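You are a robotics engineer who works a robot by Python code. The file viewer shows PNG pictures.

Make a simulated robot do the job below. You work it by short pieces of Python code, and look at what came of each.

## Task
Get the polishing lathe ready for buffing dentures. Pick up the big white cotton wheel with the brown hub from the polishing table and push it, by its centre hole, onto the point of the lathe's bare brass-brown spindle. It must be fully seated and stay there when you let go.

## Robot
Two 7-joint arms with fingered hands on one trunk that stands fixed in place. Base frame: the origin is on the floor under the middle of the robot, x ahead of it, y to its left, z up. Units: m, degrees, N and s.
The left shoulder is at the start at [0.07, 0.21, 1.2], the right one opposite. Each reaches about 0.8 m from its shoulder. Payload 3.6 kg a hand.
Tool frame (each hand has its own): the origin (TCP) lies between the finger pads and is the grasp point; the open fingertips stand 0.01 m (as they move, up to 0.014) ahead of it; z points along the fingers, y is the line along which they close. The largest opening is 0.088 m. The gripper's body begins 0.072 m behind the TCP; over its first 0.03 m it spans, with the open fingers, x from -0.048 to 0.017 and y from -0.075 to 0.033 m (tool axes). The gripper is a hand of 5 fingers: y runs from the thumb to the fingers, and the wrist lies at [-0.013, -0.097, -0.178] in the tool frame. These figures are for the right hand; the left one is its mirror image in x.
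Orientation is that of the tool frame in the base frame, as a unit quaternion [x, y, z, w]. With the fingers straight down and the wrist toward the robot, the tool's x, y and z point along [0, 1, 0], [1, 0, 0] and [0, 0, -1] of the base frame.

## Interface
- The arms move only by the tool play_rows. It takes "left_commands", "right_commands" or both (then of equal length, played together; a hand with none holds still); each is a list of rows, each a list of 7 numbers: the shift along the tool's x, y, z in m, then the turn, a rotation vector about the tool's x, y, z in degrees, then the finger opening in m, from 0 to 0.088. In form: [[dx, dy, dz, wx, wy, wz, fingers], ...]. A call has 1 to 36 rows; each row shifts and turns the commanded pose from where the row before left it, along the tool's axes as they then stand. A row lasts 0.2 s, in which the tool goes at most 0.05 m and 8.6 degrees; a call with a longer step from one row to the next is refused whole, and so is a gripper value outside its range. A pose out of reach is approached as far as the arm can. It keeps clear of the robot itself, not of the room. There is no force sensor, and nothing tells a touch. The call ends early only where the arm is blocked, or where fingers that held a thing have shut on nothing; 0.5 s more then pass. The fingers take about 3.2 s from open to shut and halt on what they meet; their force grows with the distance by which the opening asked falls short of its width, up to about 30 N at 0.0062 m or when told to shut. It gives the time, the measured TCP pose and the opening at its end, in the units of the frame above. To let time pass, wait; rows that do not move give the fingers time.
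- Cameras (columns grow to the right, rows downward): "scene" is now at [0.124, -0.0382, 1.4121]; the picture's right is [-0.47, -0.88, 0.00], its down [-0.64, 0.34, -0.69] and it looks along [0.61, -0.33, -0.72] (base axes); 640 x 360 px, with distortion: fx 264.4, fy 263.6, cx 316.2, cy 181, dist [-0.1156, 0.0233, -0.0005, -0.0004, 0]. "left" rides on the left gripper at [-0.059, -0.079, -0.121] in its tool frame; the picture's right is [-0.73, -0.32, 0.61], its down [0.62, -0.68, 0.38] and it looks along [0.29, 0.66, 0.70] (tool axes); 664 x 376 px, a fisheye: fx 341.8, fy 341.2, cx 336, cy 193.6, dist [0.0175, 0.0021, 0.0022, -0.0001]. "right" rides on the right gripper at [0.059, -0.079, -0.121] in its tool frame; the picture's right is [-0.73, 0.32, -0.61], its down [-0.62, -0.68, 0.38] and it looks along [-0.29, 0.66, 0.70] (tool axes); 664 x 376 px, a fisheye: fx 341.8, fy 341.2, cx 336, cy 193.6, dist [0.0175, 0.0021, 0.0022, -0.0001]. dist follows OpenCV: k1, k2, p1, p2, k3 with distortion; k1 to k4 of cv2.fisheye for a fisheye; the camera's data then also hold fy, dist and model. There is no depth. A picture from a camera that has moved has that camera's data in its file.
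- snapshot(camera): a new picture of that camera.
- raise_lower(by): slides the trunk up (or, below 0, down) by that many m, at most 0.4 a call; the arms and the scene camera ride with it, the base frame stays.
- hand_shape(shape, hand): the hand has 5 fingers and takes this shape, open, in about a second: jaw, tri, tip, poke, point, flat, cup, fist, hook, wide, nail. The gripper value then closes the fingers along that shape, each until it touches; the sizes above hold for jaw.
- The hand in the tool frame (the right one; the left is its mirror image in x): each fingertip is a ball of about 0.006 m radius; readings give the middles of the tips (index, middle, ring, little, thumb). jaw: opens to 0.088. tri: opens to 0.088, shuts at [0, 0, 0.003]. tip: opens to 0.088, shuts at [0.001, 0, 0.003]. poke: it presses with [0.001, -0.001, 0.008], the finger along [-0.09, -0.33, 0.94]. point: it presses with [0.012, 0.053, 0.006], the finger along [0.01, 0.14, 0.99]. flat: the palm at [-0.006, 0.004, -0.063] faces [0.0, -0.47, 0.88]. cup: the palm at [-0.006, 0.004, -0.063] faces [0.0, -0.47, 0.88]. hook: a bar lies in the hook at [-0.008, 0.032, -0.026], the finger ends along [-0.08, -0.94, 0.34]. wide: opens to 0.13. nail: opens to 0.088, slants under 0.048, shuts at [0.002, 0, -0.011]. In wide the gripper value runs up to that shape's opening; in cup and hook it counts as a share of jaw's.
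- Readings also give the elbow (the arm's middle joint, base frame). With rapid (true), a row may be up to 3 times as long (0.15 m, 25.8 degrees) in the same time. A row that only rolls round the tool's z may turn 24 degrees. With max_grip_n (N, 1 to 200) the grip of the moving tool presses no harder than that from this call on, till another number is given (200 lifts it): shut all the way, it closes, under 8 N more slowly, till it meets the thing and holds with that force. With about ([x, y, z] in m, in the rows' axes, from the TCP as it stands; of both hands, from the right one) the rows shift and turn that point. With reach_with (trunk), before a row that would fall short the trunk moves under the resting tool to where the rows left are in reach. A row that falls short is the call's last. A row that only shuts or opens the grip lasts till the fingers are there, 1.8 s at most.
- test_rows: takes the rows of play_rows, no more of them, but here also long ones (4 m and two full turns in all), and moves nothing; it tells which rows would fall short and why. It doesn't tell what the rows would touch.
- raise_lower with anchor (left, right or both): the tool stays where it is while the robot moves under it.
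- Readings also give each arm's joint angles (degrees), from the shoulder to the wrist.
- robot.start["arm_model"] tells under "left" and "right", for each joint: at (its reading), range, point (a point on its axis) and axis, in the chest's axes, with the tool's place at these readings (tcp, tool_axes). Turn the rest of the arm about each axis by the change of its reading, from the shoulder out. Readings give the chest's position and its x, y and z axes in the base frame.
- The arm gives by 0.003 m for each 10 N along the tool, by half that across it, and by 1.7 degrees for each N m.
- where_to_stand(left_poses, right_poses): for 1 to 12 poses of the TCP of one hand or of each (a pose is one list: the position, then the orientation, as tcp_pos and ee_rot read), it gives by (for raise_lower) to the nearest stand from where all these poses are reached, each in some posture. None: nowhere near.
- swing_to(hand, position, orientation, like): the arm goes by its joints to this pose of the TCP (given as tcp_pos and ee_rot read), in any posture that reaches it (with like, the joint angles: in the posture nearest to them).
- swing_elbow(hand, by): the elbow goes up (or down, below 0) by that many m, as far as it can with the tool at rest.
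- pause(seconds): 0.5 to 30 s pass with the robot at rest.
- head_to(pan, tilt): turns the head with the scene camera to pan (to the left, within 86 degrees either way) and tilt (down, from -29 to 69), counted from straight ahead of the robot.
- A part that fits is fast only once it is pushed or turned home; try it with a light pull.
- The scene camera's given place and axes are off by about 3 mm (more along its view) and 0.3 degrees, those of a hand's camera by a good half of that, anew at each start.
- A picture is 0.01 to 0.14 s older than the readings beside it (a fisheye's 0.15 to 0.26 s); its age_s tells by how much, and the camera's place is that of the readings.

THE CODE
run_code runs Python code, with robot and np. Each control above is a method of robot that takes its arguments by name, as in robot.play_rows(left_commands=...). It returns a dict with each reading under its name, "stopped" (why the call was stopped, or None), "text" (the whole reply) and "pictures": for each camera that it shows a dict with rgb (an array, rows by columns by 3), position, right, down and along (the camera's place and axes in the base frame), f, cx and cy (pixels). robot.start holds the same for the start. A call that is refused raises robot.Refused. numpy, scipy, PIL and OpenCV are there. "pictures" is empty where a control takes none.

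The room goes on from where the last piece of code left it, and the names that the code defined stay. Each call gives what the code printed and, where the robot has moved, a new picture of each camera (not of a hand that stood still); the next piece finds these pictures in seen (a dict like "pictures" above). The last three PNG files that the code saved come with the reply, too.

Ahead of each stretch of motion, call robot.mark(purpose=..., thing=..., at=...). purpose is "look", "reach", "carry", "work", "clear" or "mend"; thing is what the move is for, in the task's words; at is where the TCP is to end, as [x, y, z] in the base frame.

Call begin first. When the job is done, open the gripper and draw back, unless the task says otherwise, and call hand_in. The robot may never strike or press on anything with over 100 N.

Request:
begin()

```text
The code runs in /workdir/runs/start0.
time: 0.0
left_tcp_pos: [0.4827, 0.2368, 1.1509]
left_ee_rot: [0.707, 0.707, -0.001, -0.001]
left_finger_gap: 0.0879
left_shape: jaw
left_fingertips: [[-0.0054, 0.0493, 0.0011], [0.0089, 0.0494, 0.0024], [0.0224, 0.0494, -0.0007], [0.0358, 0.0483, -0.0163], [0.0004, -0.0504, 0.001]]
left_joint angles: [-21.9, 128.2, 33.8, 121.7, 91.1, -54.4, 60.1]
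left_elbow: [0.168, 0.4387, 1.38]
right_tcp_pos: [0.4804, -0.2276, 1.15]
right_ee_rot: [0.707, 0.707, -0.001, 0.0]
right_finger_gap: 0.0879
right_shape: jaw
right_fingertips: [[0.0051, 0.0487, 0.0017], [-0.0088, 0.0504, 0.0023], [-0.023, 0.0504, 0.0], [-0.0365, 0.0478, -0.0163], [0.0001, -0.05, 0.001]]
right_joint angles: [116.3, 63.9, -94.3, 122.5, 78.4, -80.9, 59.7]
right_elbow: [0.2162, -0.4729, 1.2709]
trunk travel left (down, up): [-0.736, 0.204]
chest position: [0.0037, 0.0008, 1.2003]
chest axes: [[1.0, 0.0, -0.0022], [0.0, 1.0, 0.0001], [0.0022, -0.0001, 1.0]]
head pan, tilt: [-28.2, 46.1]
at 0 s; pictures: scene, right, left
```

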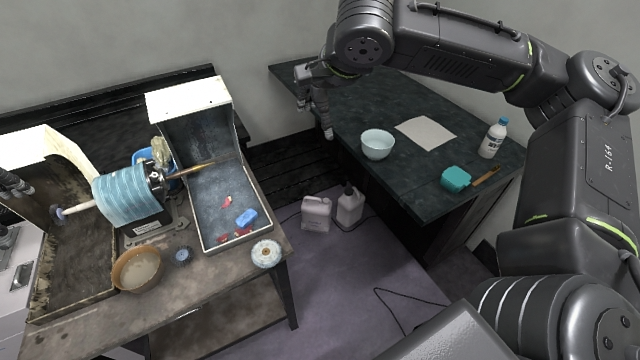

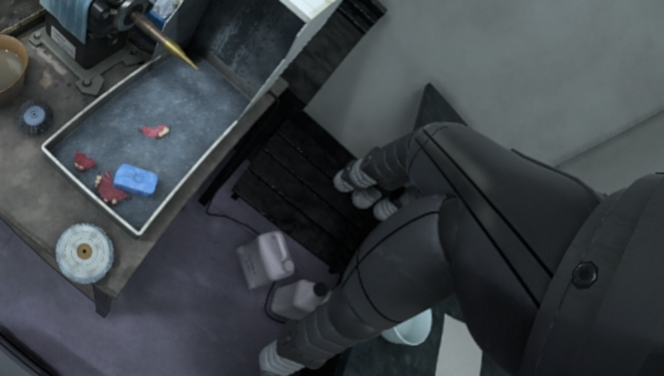

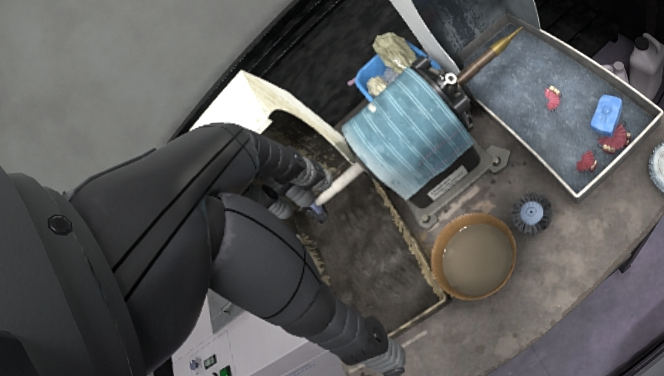

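```python
import cv2, json
from PIL import Image
S=robot.start
print(S.keys())
P0=S['pictures']
for k,v in P0.items():
    print(k,{a:(b if a!='rgb' else b.shape) for a,b in v.items()})
print(S['arm_model'])
def save(p,name,box=None,s=3):
    im=p['rgb'] if isinstance(p,dict) else p
    if box: im=im[box[1]:box[3],box[0]:box[2]]
    im=cv2.resize(np.asarray(im),None,fx=s,fy=s,interpolation=cv2.INTER_CUBIC)
    Image.fromarray(im).save(name)
save(P0['scene'],'a.png',(80,60,340,310),4)
save(P0['right'],'b.png',(0,0,340,320),3)
save(P0['left'],'c.png',(380,0,664,260),4)
```

```text
dict_keys(['stopped', 'text', 'time', 'left_tcp_pos', 'left_ee_rot', 'left_finger_gap', 'left_shape', 'left_fingertips', 'left_joint angles', 'left_elbow', 'right_tcp_pos', 'right_ee_rot', 'right_finger_gap', 'right_shape', 'right_fingertips', 'right_joint angles', 'right_elbow', 'trunk travel left (down, up)', 'chest position', 'chest axes', 'head pan, tilt', 'pictures', 'arm_model'])
scene {'position': array([ 0.124 , -0.0382,  1.4121]), 'right': array([-0.4732, -0.881 ,  0.001 ]), 'down': array([-0.6365,  0.3411, -0.6918]), 'along': array([ 0.6091, -0.328 , -0.7221]), 'f': 264.4, 'cx': 316.2, 'cy': 181.0, 'fy': 263.6, 'dist': array([-0.1156,  0.0233, -0.0005, -0.0004,  0.    ]), 'model': 'radial', 'age_s': 0.116, 'rgb': (360, 640, 3)}
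right {'position': array([ 0.4032, -0.1704,  1.2735]), 'right': array([ 0.3251, -0.7264,  0.6055]), 'down': array([-0.6816, -0.6238, -0.3823]), 'along': array([ 0.6554, -0.2885, -0.698 ]), 'f': 341.8, 'cx': 336.0, 'cy': 193.6, 'fy': 341.2, 'dist': array([ 0.0175,  0.0021,  0.0022, -0.0001]), 'model': 'fisheye', 'age_s': 0.232, 'rgb': (376, 664, 3)}
left {'position': array([0.405 , 0.1791, 1.272 ]), 'right': array([-0.3235, -0.7258, -0.607 ]), 'down': array([-0.6811,  0.6239, -0.3831]), 'along': array([ 0.6568,  0.2896, -0.6962]), 'f': 341.8, 'cx': 336.0, 'cy': 193.6, 'fy': 341.2, 'dist': array([ 0.0175,  0.0021,  0.0022, -0.0001]), 'model': 'fisheye', 'age_s': 0.193, 'rgb': (376, 664, 3)}
{'left': {'at': [-21.94, 128.18, 33.78, 121.66, 91.06, -54.42, 60.12], 'range': [[-66.0, 170.0], [-23.0, 147.0], [-147.0, 147.0], [2.0, 144.0], [-164.0, 164.0], [-81.0, 81.0], [-172.0, 172.0]], 'point': [[0.0673, 0.1425, 0.0003], [0.0673, 0.2104, 0.0003], [0.0884, 0.2827, 0.0531], [0.165, 0.4416, 0.1791], [0.2478, 0.3901, 0.1744], [0.3814, 0.2505, 0.1311], [0.4146, 0.2505, 0.0873]], 'axis': [[0.0, -1.0, 0.0001], [0.9284, 0.0, -0.3716], [-0.2297, -0.7862, -0.5738], [0.2733, 0.5137, -0.8133], [-0.6745, 0.7051, 0.2187], [-0.6907, -0.4983, -0.5241], [-0.6044, 0.0, 0.7967]], 'slides': [False, False, False, False, False, False, False], 'tcp': [0.4788, 0.2379, -0.0464], 'tool_axes': [[-0.0001, 1.0, 0.0], [1.0, 0.0001, 0.0033], [0.0033, 0.0, -1.0]]}, 'right': {'at': [116.31, 63.89, -94.26, 122.46, 78.42, -80.9, 59.74], 'range': [[-66.0, 170.0], [-23.0, 147.0], [-147.0, 147.0], [2.0, 144.0], [-164.0, 164.0], [-81.0, 81.0], [-172.0, 172.0]], 'point': [[0.0673, -0.1423, 0.0003], [0.0673, -0.2102, 0.0003], [0.1036, -0.2928, 0.0184], [0.2125, -0.4729, 0.0701], [0.2812, -0.4086, 0.0964], [0.3788, -0.2399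, 0.1311], [0.412, -0.2399, 0.0873]], 'axis': [[0.0, -1.0, 0.0001], [0.4453, -0.0001, -0.8954], [0.394, -0.8979, 0.196], [-0.3843, 0.0328, 0.9226], [0.4929, 0.8523, 0.175], [0.6876, -0.5048, 0.5219], [0.6044, -0.0005, -0.7967]], 'slides': [False, False, False, False, False, False, False], 'tcp': [0.4762, -0.2273, -0.0464], 'tool_axes': [[0.0011, 1.0, 0.0002], [1.0, -0.0011, 0.0032], [0.0032, 0.0002, -1.0]]}}
at 0 s; pictures: a.png, b.png, c.png
```

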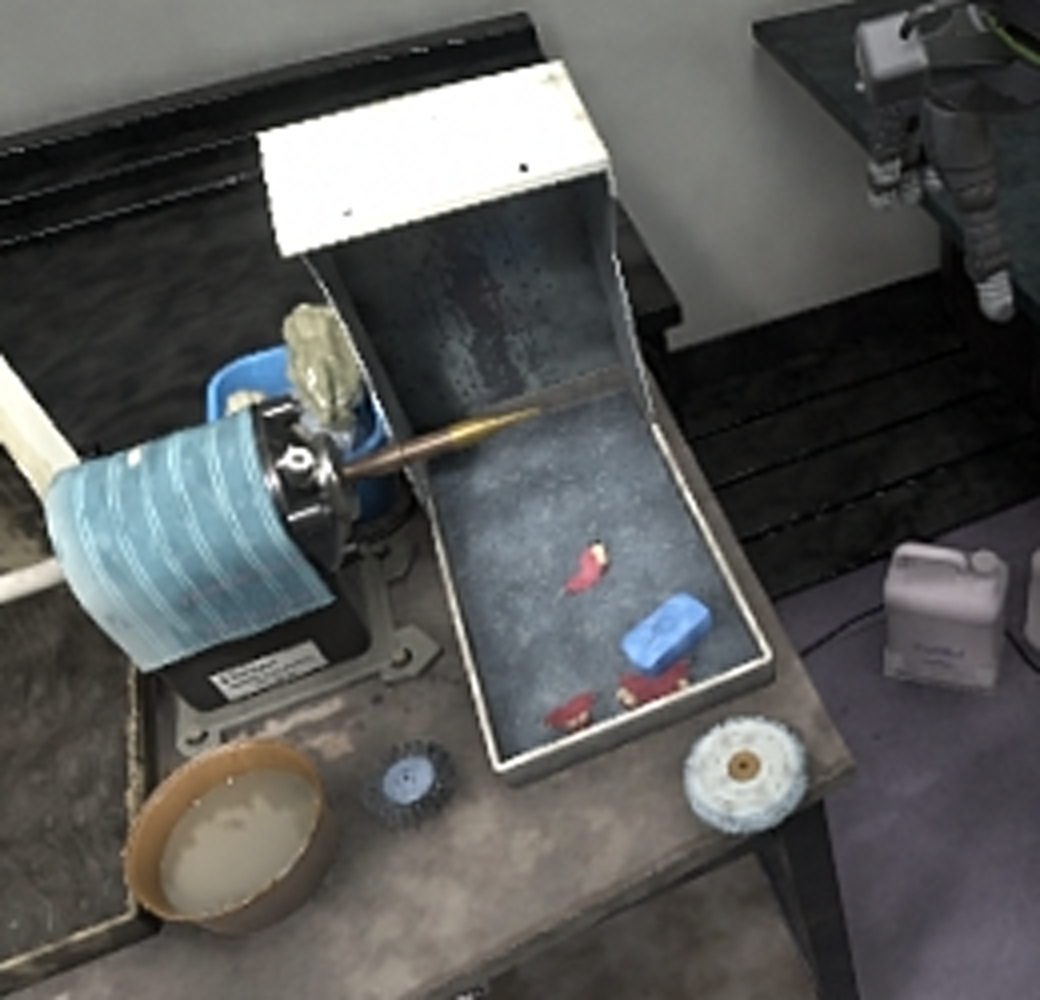

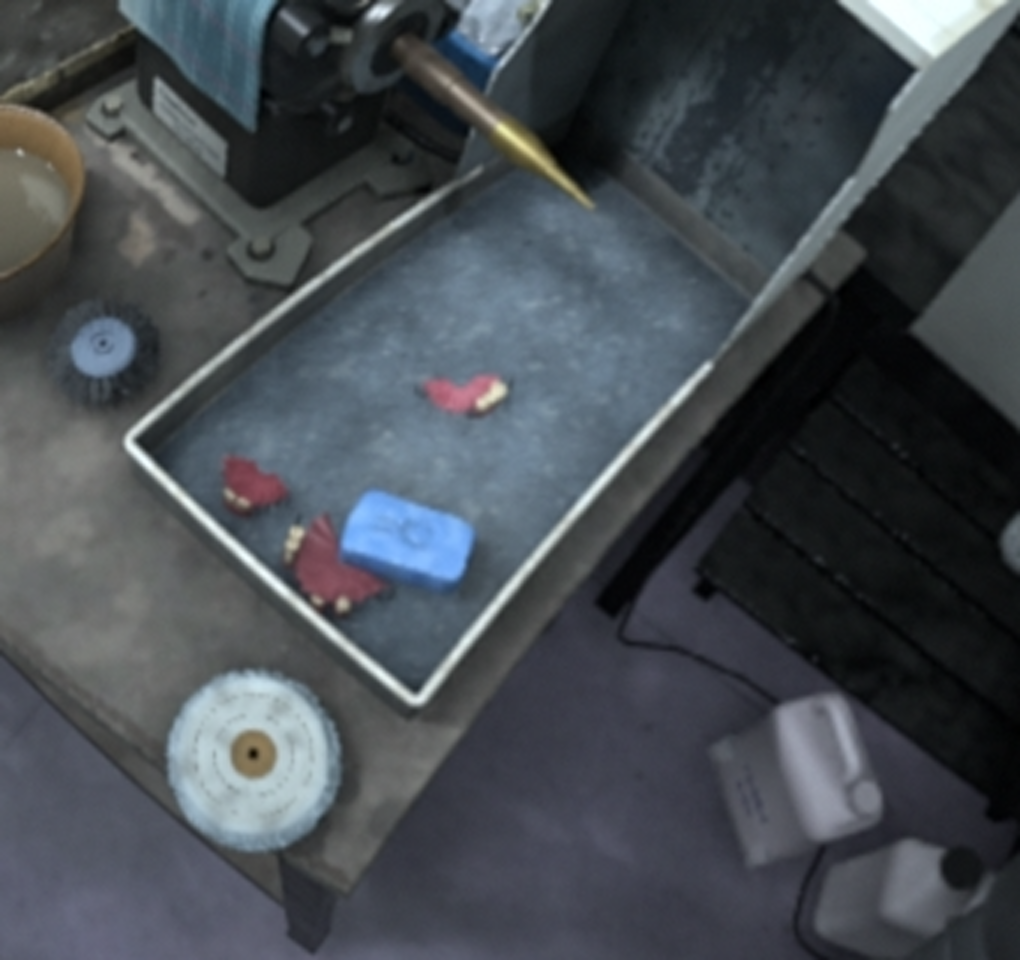

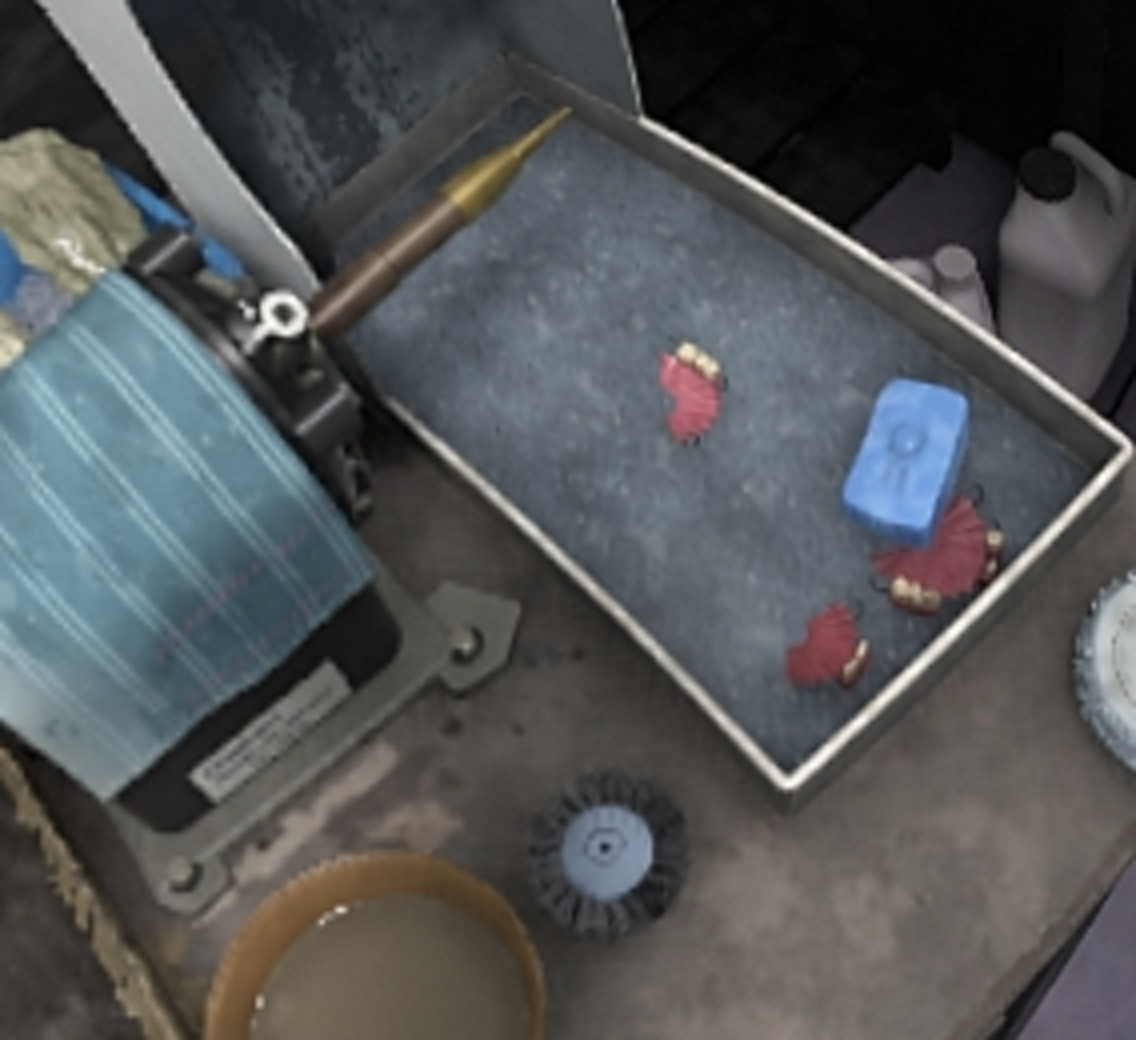

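```python
from scipy.spatial.transform import Rotation as Rot
from scipy.optimize import least_squares
np.set_printoptions(precision=4,suppress=True)
def KK(p): return np.array([[p['f'],0,p['cx']],[0,p['fy'],p['cy']],[0,0,1.]])
def RC(p):
    M=np.array([p['right'],p['down'],p['along']]).T
    u,_,vt=np.linalg.svd(M); return u@vt
def ray(p,uv):
    a=np.array(uv,float).reshape(1,1,2)
    if p['model']=='fisheye': n=cv2.fisheye.undistortPoints(a,KK(p),np.array(p['dist'],float))
    else: n=cv2.undistortPointsIter(a,KK(p),np.array(p['dist'],float),None,None,(3,100,1e-10))
    d=RC(p)@np.array([*n.ravel(),1.]); return np.array(p['position']),d/np.linalg.norm(d)
def proj(p,X):
    X=np.atleast_2d(np.array(X,float)); c=(X-p['position'])@RC(p)
    if p['model']=='fisheye':
        r=np.hypot(c[:,0],c[:,1]); th=np.arctan2(r,c[:,2]); k=p['dist']
        td=th*(1+k[0]*th**2+k[1]*th**4+k[2]*th**6+k[3]*th**8)
        uv=np.c_[p['f']*td*c[:,0]/r+p['cx'],p['fy']*td*c[:,1]/r+p['cy']]
    else:
        uv=cv2.projectPoints(c,np.zeros(3),np.zeros(3),KK(p),np.array(p['dist'],float))[0].reshape(-1,2)
    return uv if len(uv)>1 else uv[0]
def tri(obs):
    A=np.zeros((3,3));b=np.zeros(3)
    for p,uv in obs:
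        o,d=ray(p,uv);M=np.eye(3)-np.outer(d,d);A+=M;b+=M@o
    X=np.linalg.solve(A,b)
    return X,[np.round(proj(p,X)-uv,1) for p,uv in obs]
def onz(p,uv,z):
    o,d=ray(p,uv);return o+d*(z-o[2])/d[2]
def un(uv,box,s): return ((uv[0]+.5)/s-.5+box[0],(uv[1]+.5)/s-.5+box[1])
sc=lambda u,v:(P0['scene'],un((u,v),(80,60),4))
rr=lambda u,v:(P0['right'],un((u,v),(0,0),3))
ll=lambda u,v:(P0['left'],un((u,v),(380,0),4))
pts={'tip':[sc(541,411),rr(595,209),ll(570,108)],
'brass base':[sc(447,438),rr(503,133),ll(455,203)],
'sp root':[sc(345,472),rr(398,46)],
'hub':[sc(743,766),rr(253,753)],
'brush':[sc(406,777),rr(102,343),ll(605,847)],
'tray nl':[sc(499,769),rr(130,440),ll(788,783)],
'tray nr':[sc(770,658),rr(416,700),ll(1129,447)],
'tray side':[sc(655,425),rr(709,366),ll(641,119)],
'bolt':[sc(401,655),rr(261,247),ll(464,642)],
'hood fr':[sc(609,163),rr(925,65)],
'table corner':[sc(855,768),rr(347,893)],
}
for k,o in pts.items(): print(k,*tri(o))
r=robot.snapshot(camera='scene'); print(r.keys(), r['text'])
```

```text
tip [ 0.7454 -0.0456  0.9182] [array([-0.2, -1.2]), array([-0. ,  0.1]), array([1., 2.])]
brass base [0.7433 0.0172 0.9213] [array([ 1.1, -1. ]), array([-0.3, -1.7]), array([0.5, 2.6])]
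sp root [0.7407 0.0907 0.921 ] [array([0.1, 0.1]), array([ 0.1, -0.2])]
hub [ 0.4837 -0.0827  0.7942] [array([0.3, 0. ]), array([-0.2, -0.5])]
brush [0.5799 0.121  0.7937] [array([ 0.2, -0.5]), array([ 0.8, -0.8]), array([0.7, 2. ])]
tray nl [0.549  0.0599 0.8079] [array([ 0.2, -1. ]), array([ 0.3, -0. ]), array([0.3, 2.2])]
tray nr [ 0.5481 -0.1288  0.8092] [array([-0., -1.]), array([ 0.4, -0.1]), array([0.7, 2.3])]
tray side [ 0.8158 -0.1298  0.8088] [array([-0.2, -0.8]), array([ 0.7, -0.4]), array([1.2, 2. ])]
bolt [0.6841 0.1089 0.7927] [array([-0.1, -0.4]), array([ 0.7, -0.5]), array([0.9, 1.4])]
hood fr [ 0.7313 -0.131   1.0944] [array([-0.2, -0.6]), array([-0.9,  1.1])]
table corner [ 0.4644 -0.152   0.7641] [array([0.2, 0. ]), array([-0.2, -0.4])]
dict_keys(['stopped', 'text', 'taken', 'pictures']) taken
at 0 s; pictures: none, as the robot has not moved
```

```python
def snap(cam,n=6):
    ps=[robot.snapshot(camera=cam)['pictures'][cam] for i in range(n)]
    p=dict(ps[-1]); p['rgb']=np.clip(np.mean([q['rgb'].astype(float) for q in ps],0)+.5,0,255).astype(np.uint8)
    print(cam,np.std(ps[0]['rgb'].astype(float)-ps[-1]['rgb']),[q['position'] for q in ps[:2]])
    return p
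A0={c:snap(c) for c in ['scene','right','left']}
save(A0['scene'],'a.png',(236,224,300,288),14)
save(A0['right'],'b.png',(44,210,134,310),10)
save(A0['left'],'c.png',(604,120,664,220),10)
```

```text
scene 1.0939231054799987 [array([ 0.124 , -0.0382,  1.4121]), array([ 0.124 , -0.0382,  1.4121])]
right 1.590794015830301 [array([ 0.4032, -0.1704,  1.2735]), array([ 0.4032, -0.1704,  1.2735])]
left 3.845013925775979 [array([0.405 , 0.1791, 1.272 ]), array([0.405 , 0.1791, 1.272 ])]
at 0 s; pictures: a.png, b.png, c.png
```

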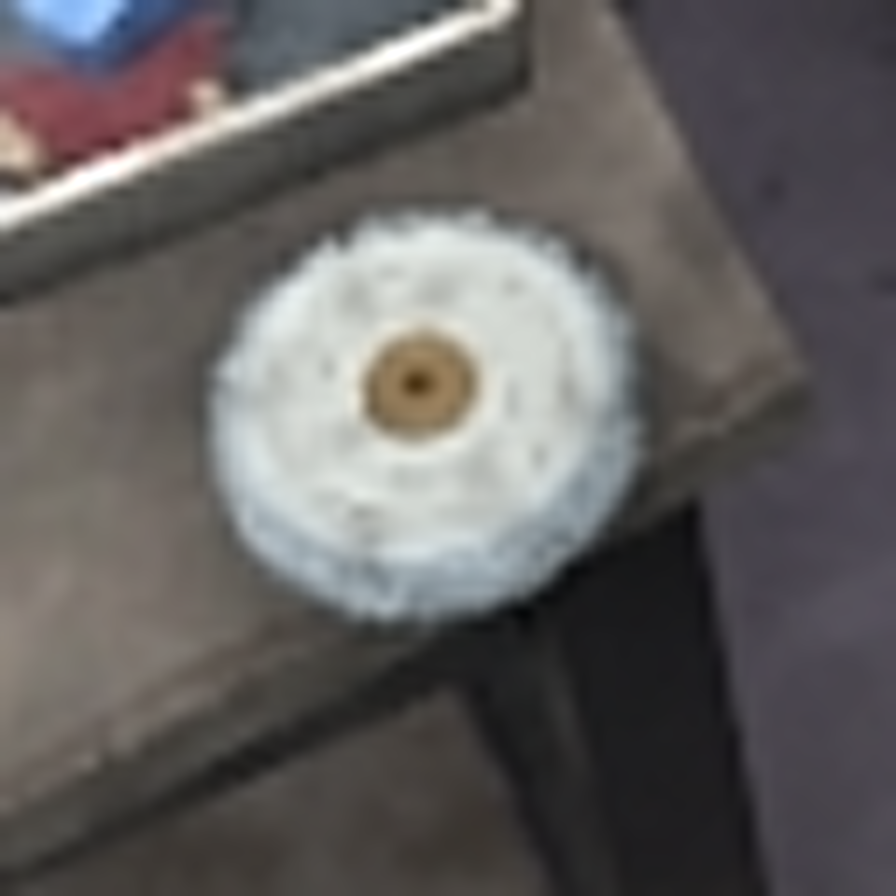

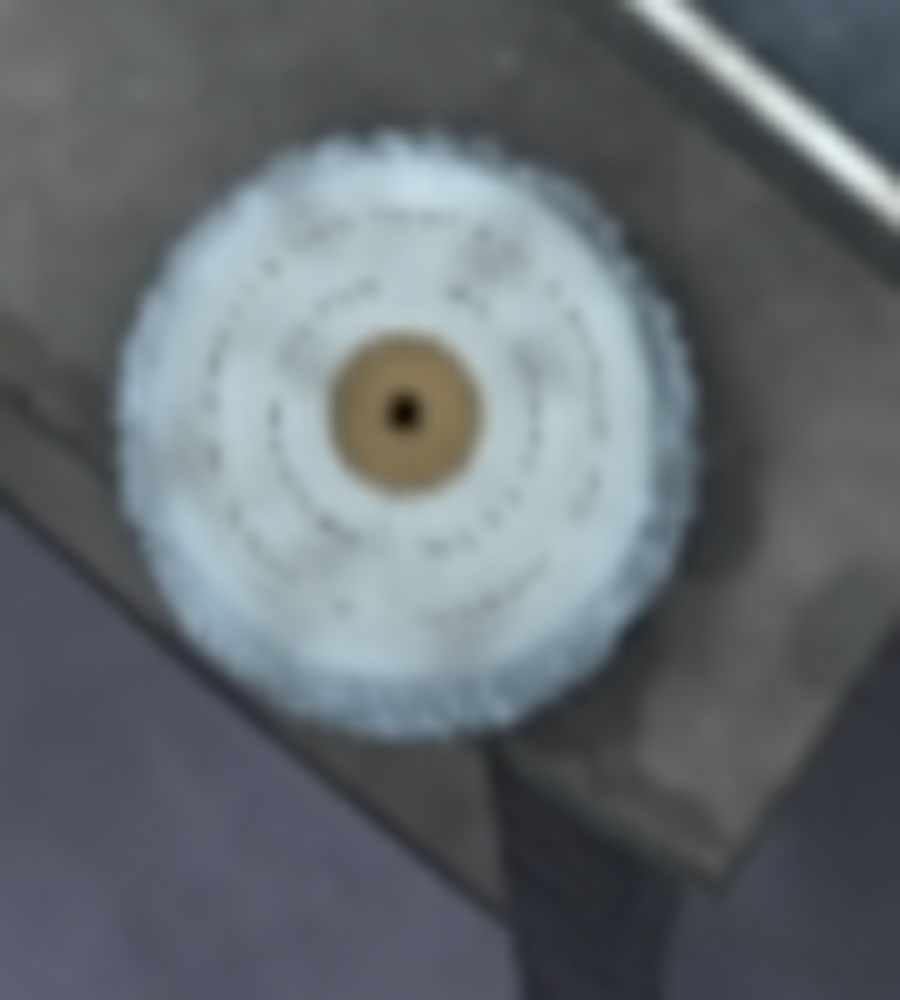

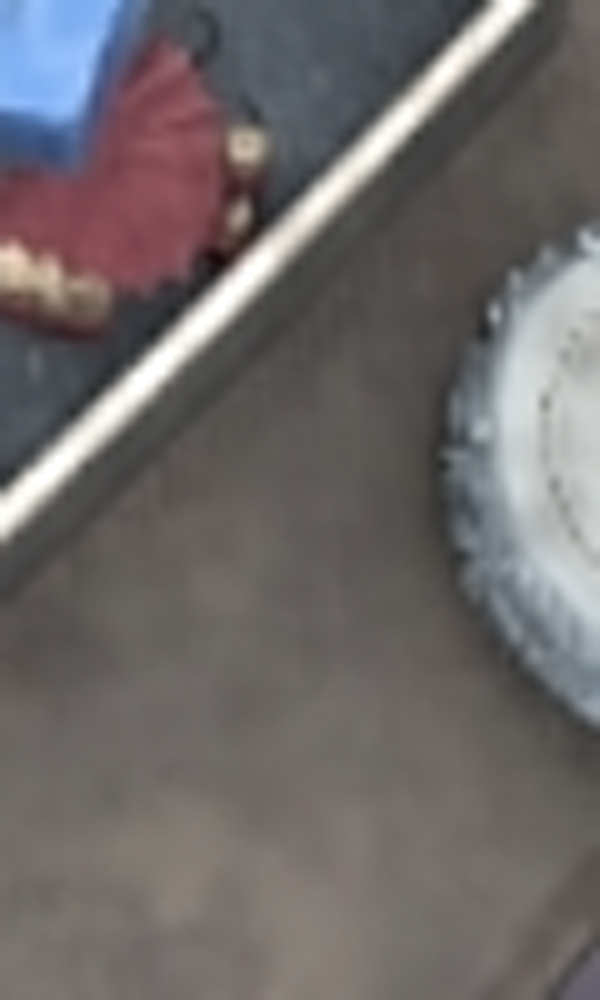

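```python
sc=lambda u,v:(A0['scene'],un((u,v),(236,224),14))
rr=lambda u,v:(A0['right'],un((u,v),(44,210),10))
H,e=tri([sc(419,384),rr(404,413)]);print(H,e)
for uv in [(115,440),(400,130),(700,430),(410,742),(200,650),(610,230)]:
    X=onz(*rr(*uv),0.785);print(X,np.linalg.norm((X-H)[:2]))
for uv in [(326,412),(484,412),(404,328),(404,498),(386,413),(422,413)]:
    X=onz(*rr(*uv),H[2]);print('hub',X,np.linalg.norm((X-H)[:2]))
for uv in [(210,430),(643,400),(420,210),(420,622)]:
    X=onz(*sc(*uv),0.785);print(X,np.linalg.norm((X-H)[:2]))
print('corner',tri([sc(800,368),rr(722,880)]))
for uv in [(0,388),(722,880),(900,600),(0,490)]: print(onz(*rr(*uv),0.772))
for uv in [(0,805),(800,368),(610,0),(0,870)]: print(onz(*sc(*uv),0.772))
print('tray bottom', [ (z,onz(*sc(528,82),z)) for z in (0.765,0.77,0.775,0.78)], onz(*sc(518,12),0.809))
save(A0['scene'],'a.png',(135,65,265,215),7)
save(A0['right'],'b.png',(110,0,400,160),4)
save(A0['left'],'c.png',(430,0,560,100),8)
```

```text
[ 0.4833 -0.083   0.7955] [array([0.3, 0. ]), array([-0.2, -0.5])]
[ 0.4553 -0.0528  0.785 ] 0.04111620288997875
[ 0.5147 -0.0559  0.785 ] 0.04146010068823718
[ 0.5097 -0.1155  0.785 ] 0.04192143695700646
[ 0.4501 -0.1093  0.785 ] 0.042332463680325214
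[ 0.4414 -0.0795  0.785 ] 0.042048680694182924
[ 0.5236 -0.0881  0.785 ] 0.0407074662626804
hub [ 0.476  -0.0753  0.7955] 0.01060048692369022
hub [ 0.4901 -0.0921  0.7955] 0.011354761600879887
hub [ 0.4918 -0.0764  0.7955] 0.010763728873413035
hub [ 0.474  -0.0907  0.7955] 0.012036677266555268
hub [ 0.4813 -0.0817  0.7955] 0.0023748797440812327
hub [ 0.4845 -0.0855  0.7955] 0.0028177777540817593
[ 0.4989 -0.0445  0.785 ] 0.04151707705149949
[ 0.4671 -0.1195  0.785 ] 0.03988435165988185
[ 0.5257 -0.0972  0.785 ] 0.0447108232224554
[ 0.4444 -0.0657  0.785 ] 0.04259421402788635
corner (array([ 0.4638, -0.1519,  0.7751]), [array([0.7, 0. ]), array([-0.6, -1.3])])
[ 0.4512 -0.0323  0.772 ]
[ 0.4633 -0.1534  0.772 ]
[ 0.5113 -0.1513  0.772 ]
[ 0.4406 -0.0414  0.772 ]
[0.4523 0.0144 0.772 ]
[ 0.4664 -0.1508  0.772 ]
[ 0.5632 -0.152   0.772 ]
[0.4406 0.0181 0.772 ]
tray bottom [(0.765, array([ 0.5569, -0.1302,  0.765 ])), (0.77, array([ 0.5536, -0.1294,  0.77  ])), (0.775, array([ 0.5502, -0.1287,  0.775 ])), (0.78, array([ 0.5469, -0.128 ,  0.78  ]))] [ 0.5436 -0.1283  0.809 ]
at 0 s; pictures: a.png, b.png, c.png
```

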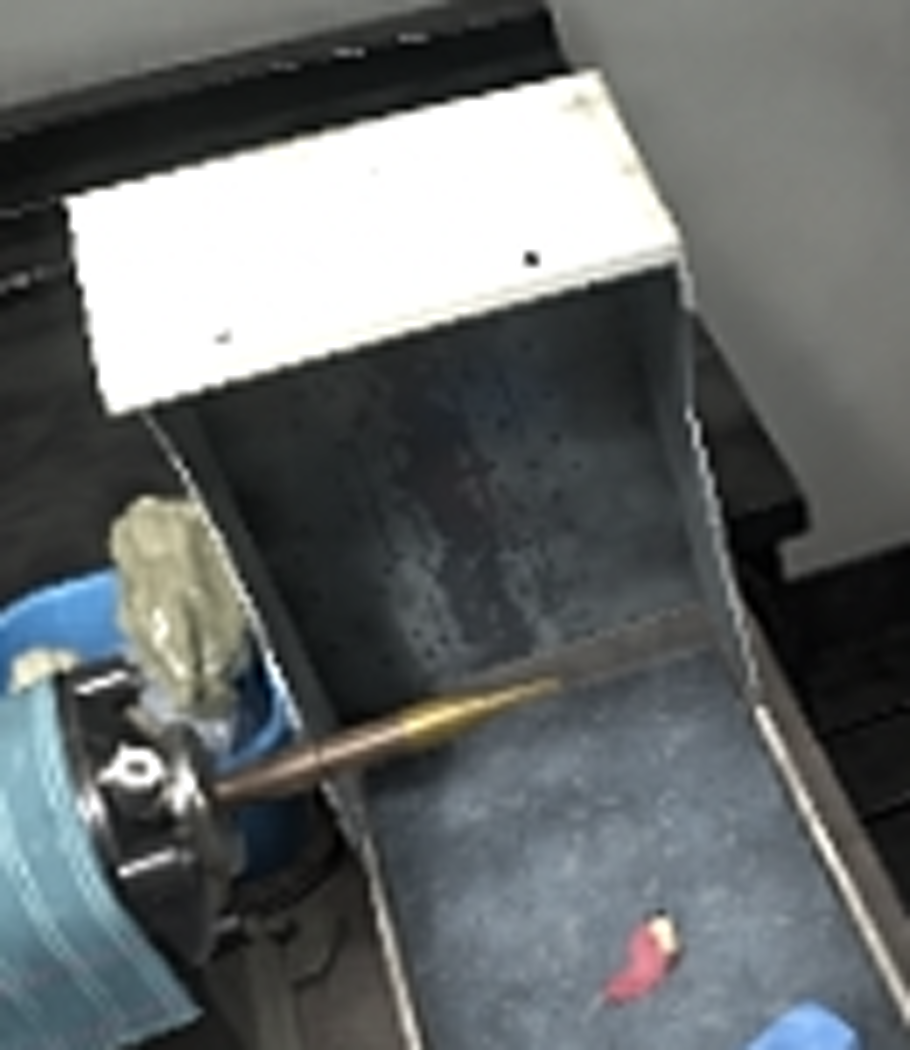

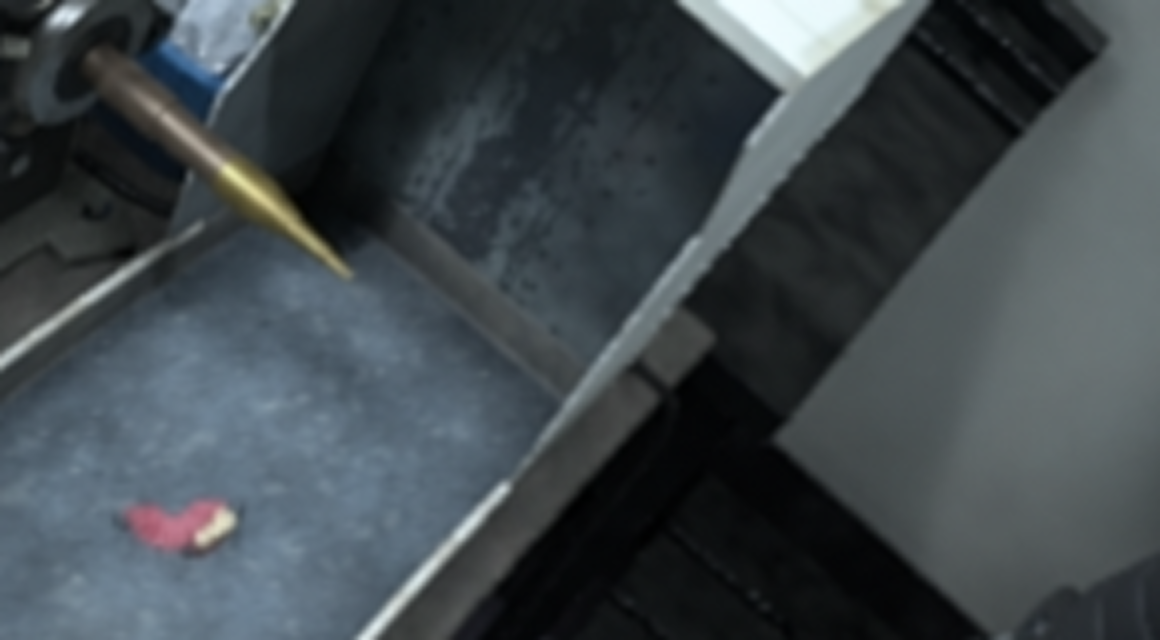

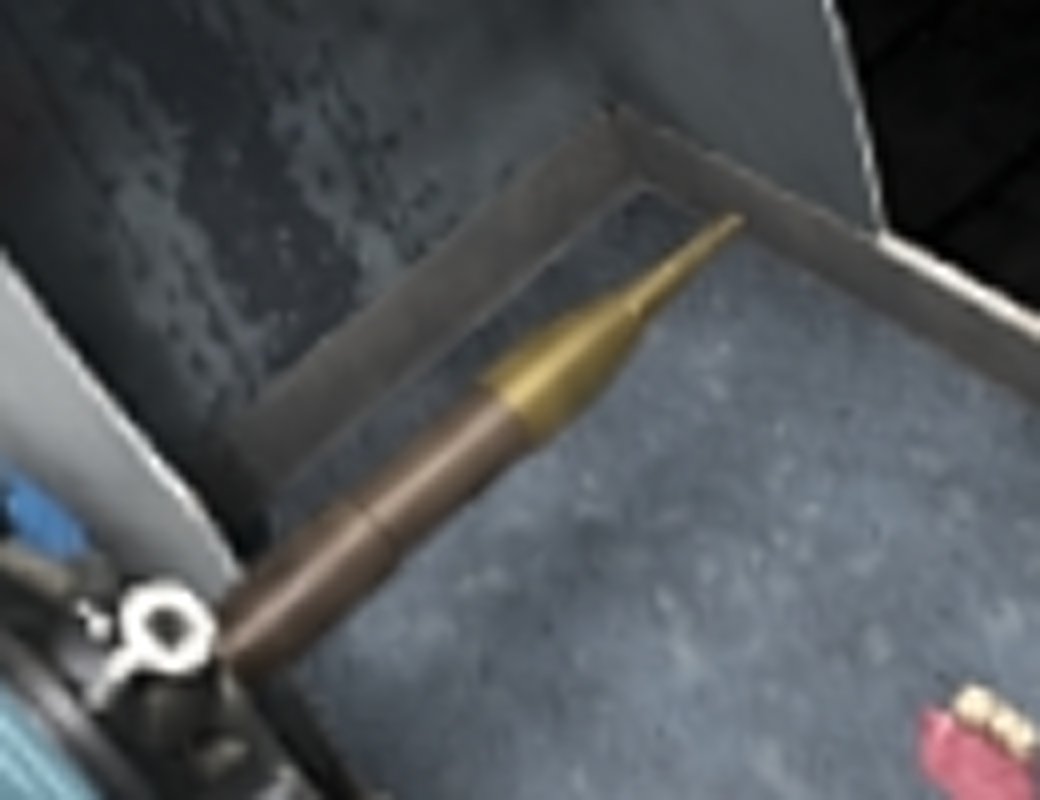

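```python
def ony(p,uv,y):
    o,d=ray(p,uv);return o+d*(y-o[1])/d[1]
ll=lambda u,v:(A0['left'],un((u,v),(430,0),8))
for uv in [(882,235),(862,110),(828,0)]: print('hood edge L',ony(*ll(*uv),-0.13))
sc=lambda u,v:(A0['scene'],un((u,v),(135,65),7))
for uv in [(148,415),(200,505),(250,615),(295,725),(360,835)]: print('left wall edge',ony(*sc(*uv),0.06))
AM=S['arm_model']
def fk(q,hand='right',chest=np.array([0.0037,0.0008,1.2003])):
    m=AM[hand];R=np.eye(3);t=np.zeros(3);pts=[]
    for i in range(7):
        a=np.array(m['axis'][i]);a/=np.linalg.norm(a);p=np.array(m['point'][i])
        pts.append(R@p+t+chest)
        Ri=Rot.from_rotvec(a*np.radians(q[i]-m['at'][i])).as_matrix()
        t=t+R@(p-Ri@p);R=R@Ri
    return R@np.array(m['tcp'])+t+chest,R@np.array(m['tool_axes']).T,np.array(pts)
def ik(P,R,q0,cz=1.2003,hand='right',w=1e-5):
    rg=np.array(AM[hand]['range']);ch=np.array([0.0037,0.0008,cz])
    def f(q):
        p,r,_=fk(q,hand,ch);return np.r_[p-P,0.2*Rot.from_matrix(r@R.T).as_rotvec(),w*(q-q0)]
    s=least_squares(f,np.clip(q0,rg[:,0]+.1,rg[:,1]-.1),bounds=(rg[:,0],rg[:,1]),x_scale=50)
    return s.x,np.linalg.norm(s.fun[:6]),fk(s.x,hand,ch)[2][3]
def Rdown(yaw):
    c,s=np.cos(np.radians(yaw)),np.sin(np.radians(yaw));y=np.array([c,s,0]);z=np.array([0,0,-1.]);return np.c_[np.cross(y,z),y,z]
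def Rside(roll):
    c,s=np.cos(np.radians(roll)),np.sin(np.radians(roll));y=np.array([c,0,-s]);z=np.array([0,1.,0]);return np.c_[np.cross(y,z),y,z]
Q=lambda R:list(Rot.from_matrix(R).as_quat())
q0=np.array(S['right_joint angles'])
np.set_printoptions(precision=4,suppress=True,linewidth=150)
for cz in (1.2,1.1,1.0):
  for yaw in (-30,0,45,75,90):
    q,e,el=ik(np.array([0.483,-0.083,0.786]),Rdown(yaw),q0,cz);print('grasp',cz,yaw,q.round(),round(e,4),el)
for cz in (1.2,1.1,1.05,1.0,0.95):
  for roll in (0,15,30):
    q,e,el=ik(np.array([0.745,-0.03,0.922]),Rside(roll),q0,cz);print('seat',cz,roll,q.round(),round(e,4),el)
for roll in (0,15,30):
    print(robot.where_to_stand(right_poses=[[0.483,-0.083,0.786]+Q(Rdown(80)),[0.745,-0.025,0.922]+Q(Rside(roll)),[0.745,-0.075,0.922]+Q(Rside(roll))])['text'])
```

```text
hood edge L [ 0.8179 -0.13    0.8138]
hood edge L [ 0.8117 -0.13    0.8552]
hood edge L [ 0.8117 -0.13    0.8866]
left wall edge [0.79   0.06   1.0551]
left wall edge [0.8094 0.06   1.0023]
left wall edge [0.8012 0.06   0.953 ]
left wall edge [0.7783 0.06   0.9114]
left wall edge [0.8016 0.06   0.824 ]
grasp 1.2 -30 [  77.   20. -119.   99.   37.  -81.  129.] 0.0 [ 0.3566 -0.2914  1.1185]
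grasp 1.2 0 [  67.   33. -108.  105.   22.  -67.   97.] 0.0 [ 0.3199 -0.3523  1.088 ]
grasp 1.2 45 [  70.   40. -109.  101.   40.  -31.   43.] 0.0 [ 0.3044 -0.387   1.1057]
grasp 1.2 75 [ 64.  40. -97.  90.  90. -34. -33.] 0.0 [ 0.2984 -0.383   1.0858]
grasp 1.2 90 [ 59.  37. -87.  83.  99. -47. -58.] 0.0 [ 0.2971 -0.3694  1.0653]
grasp 1.1 -30 [  97.   20. -124.  111.   53.  -81.  132.] 0.0 [ 0.3672 -0.2924  1.1189]
grasp 1.1 0 [  80.   37. -106.  117.   34.  -74.   95.] 0.0 [ 0.3289 -0.3699  1.0486]
grasp 1.1 45 [  83.   45. -108.  112.   53.  -39.   39.] 0.0 [ 0.3036 -0.4081  1.0635]
grasp 1.1 75 [ 75.  45. -96. 102.  91. -42. -24.] 0.0 [ 0.2998 -0.4061  1.0376]
grasp 1.1 90 [ 70.  42. -87.  95. 101. -53. -47.] 0.0 [ 0.3032 -0.3939  1.0167]
grasp 1.0 -30 [ 113.   22. -122.  117.   67.  -81.  128.] 0.0 [ 0.3477 -0.3001  1.1011]
grasp 1.0 0 [  94.   39. -102.  123.   50.  -79.   91.] 0.0 [ 0.3284 -0.3783  1.0131]
grasp 1.0 45 [  94.   48. -102.  118.   69.  -48.   33.] 0.0 [ 0.296  -0.4197  1.0107]
grasp 1.0 75 [ 84.  48. -89. 107.  97. -52. -19.] 0.0 [ 0.2983 -0.4163  0.9777]
grasp 1.0 90 [ 79.  44. -82. 101. 105. -62. -40.] 0.0 [ 0.3069 -0.4035  0.9594]
seat 1.2 0 [  65.    4. -112.   11.   44.   46.  142.] 0.0338 [ 0.3468 -0.2039  1.0629]
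seat 1.2 15 [ 62.   3. -46.  11. 139. -43.  -7.] 0.0259 [ 0.3512 -0.2045  1.0721]
seat 1.2 30 [ 64.   3. -52.  11. 132. -44.  16.] 0.0232 [ 0.3558 -0.2047  1.0827]
seat 1.1 0 [ 67.   3. -35.  11. 136. -50. -18.] 0.0052 [ 0.3636 -0.2079  1.0035]
seat 1.1 15 [ 68.   5. -42.  16. 128. -48.   7.] 0.0001 [ 0.3644 -0.217   1.0064]
seat 1.1 30 [ 71.   6. -50.  15. 123. -50.  28.] 0.0001 [ 0.3687 -0.2172  1.0211]
seat 1.05 0 [ 65.   8. -36.  28. 127. -44.  -3.] 0.0 [ 0.3587 -0.2353  0.9429]
seat 1.05 15 [ 67.  12. -47.  34. 122. -42.  23.] 0.0 [ 0.3595 -0.2533  0.9513]
seat 1.05 30 [ 72.  13. -55.  32. 120. -46.  43.] 0.0 [ 0.3661 -0.254   0.9736]
seat 1.0 0 [ 67.  12. -39.  38. 123. -41.   9.] 0.0 [ 0.3593 -0.2543  0.9011]
seat 1.0 15 [ 71.  15. -50.  41. 120. -40.  33.] 0.0 [ 0.3624 -0.2691  0.9197]
seat 1.0 30 [ 76.  15. -58.  37. 119. -46.  52.] 0.0 [ 0.3686 -0.2672  0.9448]
seat 0.95 0 [ 71.  14. -43.  42. 121. -39.  18.] 0.0 [ 0.3637 -0.2653  0.8716]
seat 0.95 15 [ 76.  17. -53.  43. 118. -40.  41.] 0.0 [ 0.3666 -0.2768  0.8948]
seat 0.95 30 [ 82.  16. -60.  38. 118. -48.  57.] 0.0 [ 0.3716 -0.2707  0.9209]
by: None
by: None
by: None
at 0 s; pictures: scene
```

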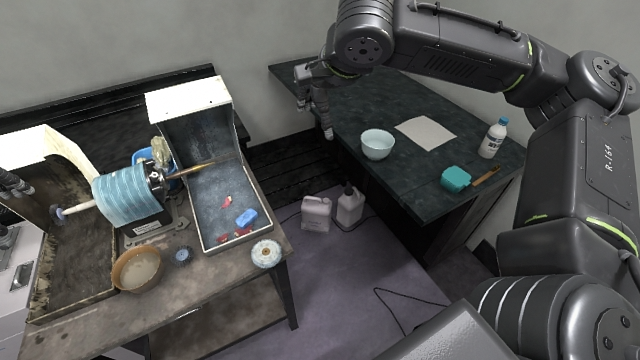

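```python
L=lambda a:[float(x) for x in a]
for yaw in (0,45,80,90):
    print('grasp',yaw,robot.where_to_stand(right_poses=[L([0.483,-0.083,0.786]+Q(Rdown(yaw)))])['text'])
for roll in (-15,0,15,30,45):
  for x in (0.745,0.72,0.70):
    print('seat',roll,x,robot.where_to_stand(right_poses=[L([x,-0.03,0.922]+Q(Rside(roll)))])['text'])
def rel(P0_,R0_,P1,R1,g):
    return L(np.r_[R0_.T@(np.array(P1)-P0_),np.degrees(Rot.from_matrix(R0_.T@R1).as_rotvec()),g])
Pc=np.array(S['right_tcp_pos']);Rc=Rot.from_quat(S['right_ee_rot']).as_matrix()
print(robot.test_rows(right_commands=[rel(Pc,Rc,[0.483,-0.083,0.786],Rdown(80),0.088),rel(np.array([0.483,-0.083,0.786]),Rdown(80),[0.745,-0.06,0.922],Rside(15),0.088)])['text'])
```

```text
grasp 0 by: 0.0
grasp 45 by: 0.0
grasp 80 by: 0.0
grasp 90 by: -0.1
seat -15 0.745 by: None
seat -15 0.72 by: -0.3
seat -15 0.7 by: -0.3
seat 0 0.745 by: None
seat 0 0.72 by: -0.3
seat 0 0.7 by: -0.3
seat 15 0.745 by: None
seat 15 0.72 by: -0.2
seat 15 0.7 by: -0.2
seat 30 0.745 by: None
seat 30 0.72 by: -0.2
seat 30 0.7 by: -0.2
seat 45 0.745 by: None
seat 45 0.72 by: None
seat 45 0.7 by: -0.2
right hand would fall short: row 2 (row 2: the arm is stretched; short by 0.134 m and 55.0 degrees; the last pose is in reach with the trunk moved by -0.1 m; with reach_with the robot looks for a place from which the rows are in reach)
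right fingertips at the last pose, as now bent (base frame): [[0.794, -0.058, 0.917], [0.791, -0.057, 0.903], [0.788, -0.06, 0.889], [0.782, -0.076, 0.877], [0.697, -0.059, 0.937]]
at 0 s; pictures: scene
```

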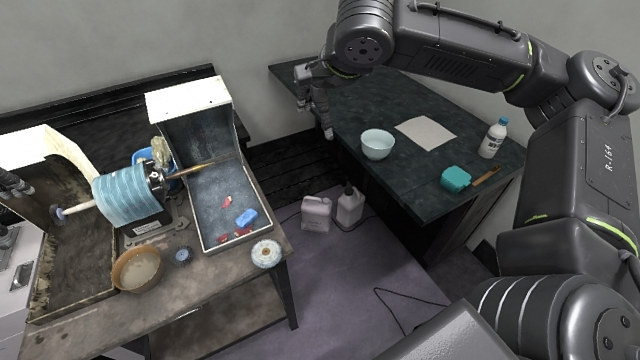

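```python
ql=np.array(S['left_joint angles']);Pl=np.array(S['left_tcp_pos']);Rl=Rot.from_quat(S['left_ee_rot']).as_matrix()
for cz in (1.15,1.1,1.05,1.0,0.97):
    ql,e,el=ik(Pl,Rl,ql,cz,'left');print(cz,ql.round(),round(e,4),el)
from scipy.spatial.transform import Slerp
def simpath(wps,q,cz,n=6):
    for (Pa,Ra),(Pb,Rb) in zip(wps[:-1],wps[1:]):
        sl=Slerp([0,1],Rot.from_matrix([Ra,Rb]))
        for t in np.linspace(0,1,n+1)[1:]:
            P=np.array(Pa)*(1-t)+np.array(Pb)*t
            q,e,el=ik(P,sl(t).as_matrix(),q,cz);print(P,q.round(),round(e,4),el)
    return q
simpath([(Pc-[0,0,.2],Rc),([0.483,-0.083,0.85],Rdown(80)),([0.483,-0.083,0.787],Rdown(80)),([0.5,-0.083,0.87],Rdown(80)),([0.745,-0.075,0.922],Rside(15))],q0,1.0,4)
```

```text
1.15 [-19. 130.  38. 116. 100. -59.  54.] 0.0 [0.1615 0.4363 1.3403]
1.1 [-17. 132.  42. 110. 107. -65.  48.] 0.0 [0.1562 0.4281 1.302 ]
1.05 [-16. 134.  45. 102. 112. -70.  42.] 0.0 [0.1544 0.416  1.2649]
1.0 [-16. 138.  48.  92. 117. -76.  37.] 0.0 [0.156  0.3996 1.2289]
0.97 [-16. 141.  50.  85. 120. -79.  33.] 0.0 [0.1587 0.3874 1.2075]
[ 0.481  -0.1914  0.925 ] [111.  63. -94. 122.  82. -69.  43.] 0.0 [ 0.2246 -0.4703  1.0579]
[ 0.4817 -0.1553  0.9   ] [106.  60. -94. 119.  89. -60.  22.] 0.0 [ 0.2426 -0.4611  1.047 ]
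[ 0.4823 -0.1192  0.875 ] [ 99.  55. -92. 113.  98. -56.  -1.] 0.0 [ 0.2697 -0.4428  1.0322]
[ 0.483 -0.083  0.85 ] [ 93.  47. -89. 105. 108. -59. -25.] 0.0 [ 0.3018 -0.4133  1.0122]
[ 0.483  -0.083   0.8342] [ 91.  47. -89. 105. 106. -57. -26.] 0.0 [ 0.3017 -0.4136  1.0056]
[ 0.483  -0.083   0.8185] [ 90.  47. -90. 105. 105. -55. -26.] 0.0 [ 0.3017 -0.4137  0.999 ]
[ 0.483  -0.083   0.8028] [ 88.  47. -91. 105. 104. -54. -27.] 0.0 [ 0.3018 -0.4135  0.9923]
[ 0.483 -0.083  0.787] [ 86.  47. -92. 105. 103. -52. -28.] 0.0 [ 0.3019 -0.4129  0.9856]
[ 0.4872 -0.083   0.8078] [ 88.  46. -91. 104. 105. -55. -27.] 0.0 [ 0.3034 -0.4116  0.9941]
[ 0.4915 -0.083   0.8285] [ 90.  46. -90. 103. 107. -57. -27.] 0.0 [ 0.3051 -0.4098  1.0026]
[ 0.4958 -0.083   0.8492] [ 92.  45. -88. 102. 108. -59. -27.] 0.0 [ 0.307  -0.4073  1.011 ]
[ 0.5   -0.083  0.87 ] [ 94.  45. -87. 100. 110. -62. -28.] 0.0 [ 0.309  -0.4042  1.0196]
[ 0.5613 -0.081   0.883 ] [ 87.  40. -82.  79. 125. -61. -23.] 0.0 [ 0.3245 -0.3845  0.9936]
[ 0.6225 -0.079   0.896 ] [ 82.  34. -77.  60. 137. -59. -14.] 0.0 [ 0.3398 -0.3573  0.9708]
[ 0.6837 -0.077   0.909 ] [ 79.  28. -74.  47. 146. -52.   1.] 0.0 [ 0.3513 -0.329   0.9546]
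[ 0.745 -0.075  0.922] [ 78.  23. -74.  40. 152. -39.  21.] 0.0 [ 0.3601 -0.3028  0.9489]
at 0 s; pictures: none, as the robot has not moved
```

```python
robot.mark(purpose='reach',thing='big white cotton wheel',at=[0.483,-0.083,0.787])
r=robot.raise_lower(by=-0.2,anchor='left');print(r['text'])
A1={c:snap(c) for c in ['scene','right','left']}
```

```text
time: 3.5
left_tcp_pos: [0.4832, 0.2366, 1.1513]
left_ee_rot: [0.707, 0.707, -0.002, -0.002]
left_finger_gap: 0.0879
left_shape: jaw
left_fingertips: [[-0.0054, 0.0493, 0.0011], [0.0089, 0.0494, 0.0024], [0.0224, 0.0494, -0.0007], [0.0358, 0.0483, -0.0163], [0.0004, -0.0504, 0.001]]
left_joint angles: [-15.5, 138.2, 47.8, 91.9, 117.4, -75.7, 36.3]
left_elbow: [0.1545, 0.4022, 1.2304]
right_tcp_pos: [0.4812, -0.228, 0.9527]
right_ee_rot: [0.707, 0.707, -0.001, 0.0]
right_finger_gap: 0.0879
right_shape: jaw
right_fingertips: [[0.0051, 0.0487, 0.0017], [-0.0088, 0.0504, 0.0023], [-0.023, 0.0504, 0.0], [-0.0365, 0.0478, -0.0163], [0.0001, -0.05, 0.001]]
right_joint angles: [115.9, 63.8, -93.9, 122.3, 78.3, -81.0, 59.7]
right_elbow: [0.2169, -0.4733, 1.07]
trunk travel left (down, up): [-0.536, 0.404]
chest position: [0.001, 0.0003, 1.0001]
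chest axes: [[1.0, 0.0, -0.0022], [0.0, 1.0, 0.0002], [0.0022, -0.0002, 1.0]]
head pan, tilt: [-28.2, 46.1]
scene 1.097984502721467 [array([ 0.1235, -0.0384,  1.213 ]), array([ 0.1235, -0.0384,  1.213 ])]
right 4.739156711013722 [array([ 0.4029, -0.17  ,  1.0744]), array([ 0.4029, -0.17  ,  1.0744])]
left 3.2690600316028924 [array([0.4053, 0.1787, 1.273 ]), array([0.4053, 0.1787, 1.273 ])]
at 3 s; pictures: scene, right
```

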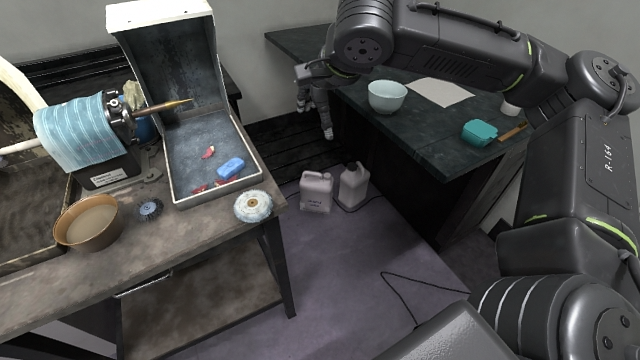

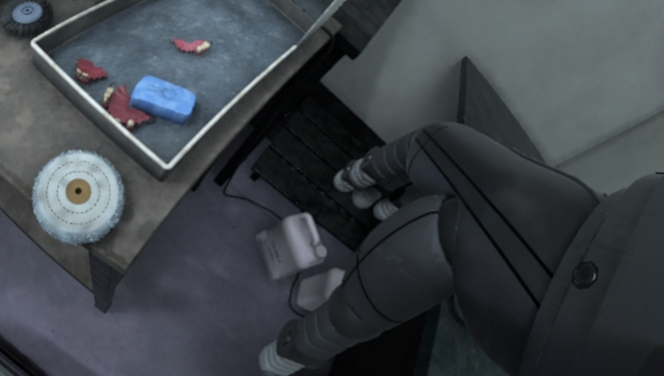

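```python
R1=r
save(A1['scene'],'a.png',(222,175,292,235),14)
save(A1['right'],'b.png',(20,135,180,285),6)
save(A1['scene'],'c.png',(120,80,210,130),12)
```

```text
at 3 s; pictures: a.png, b.png, c.png
```

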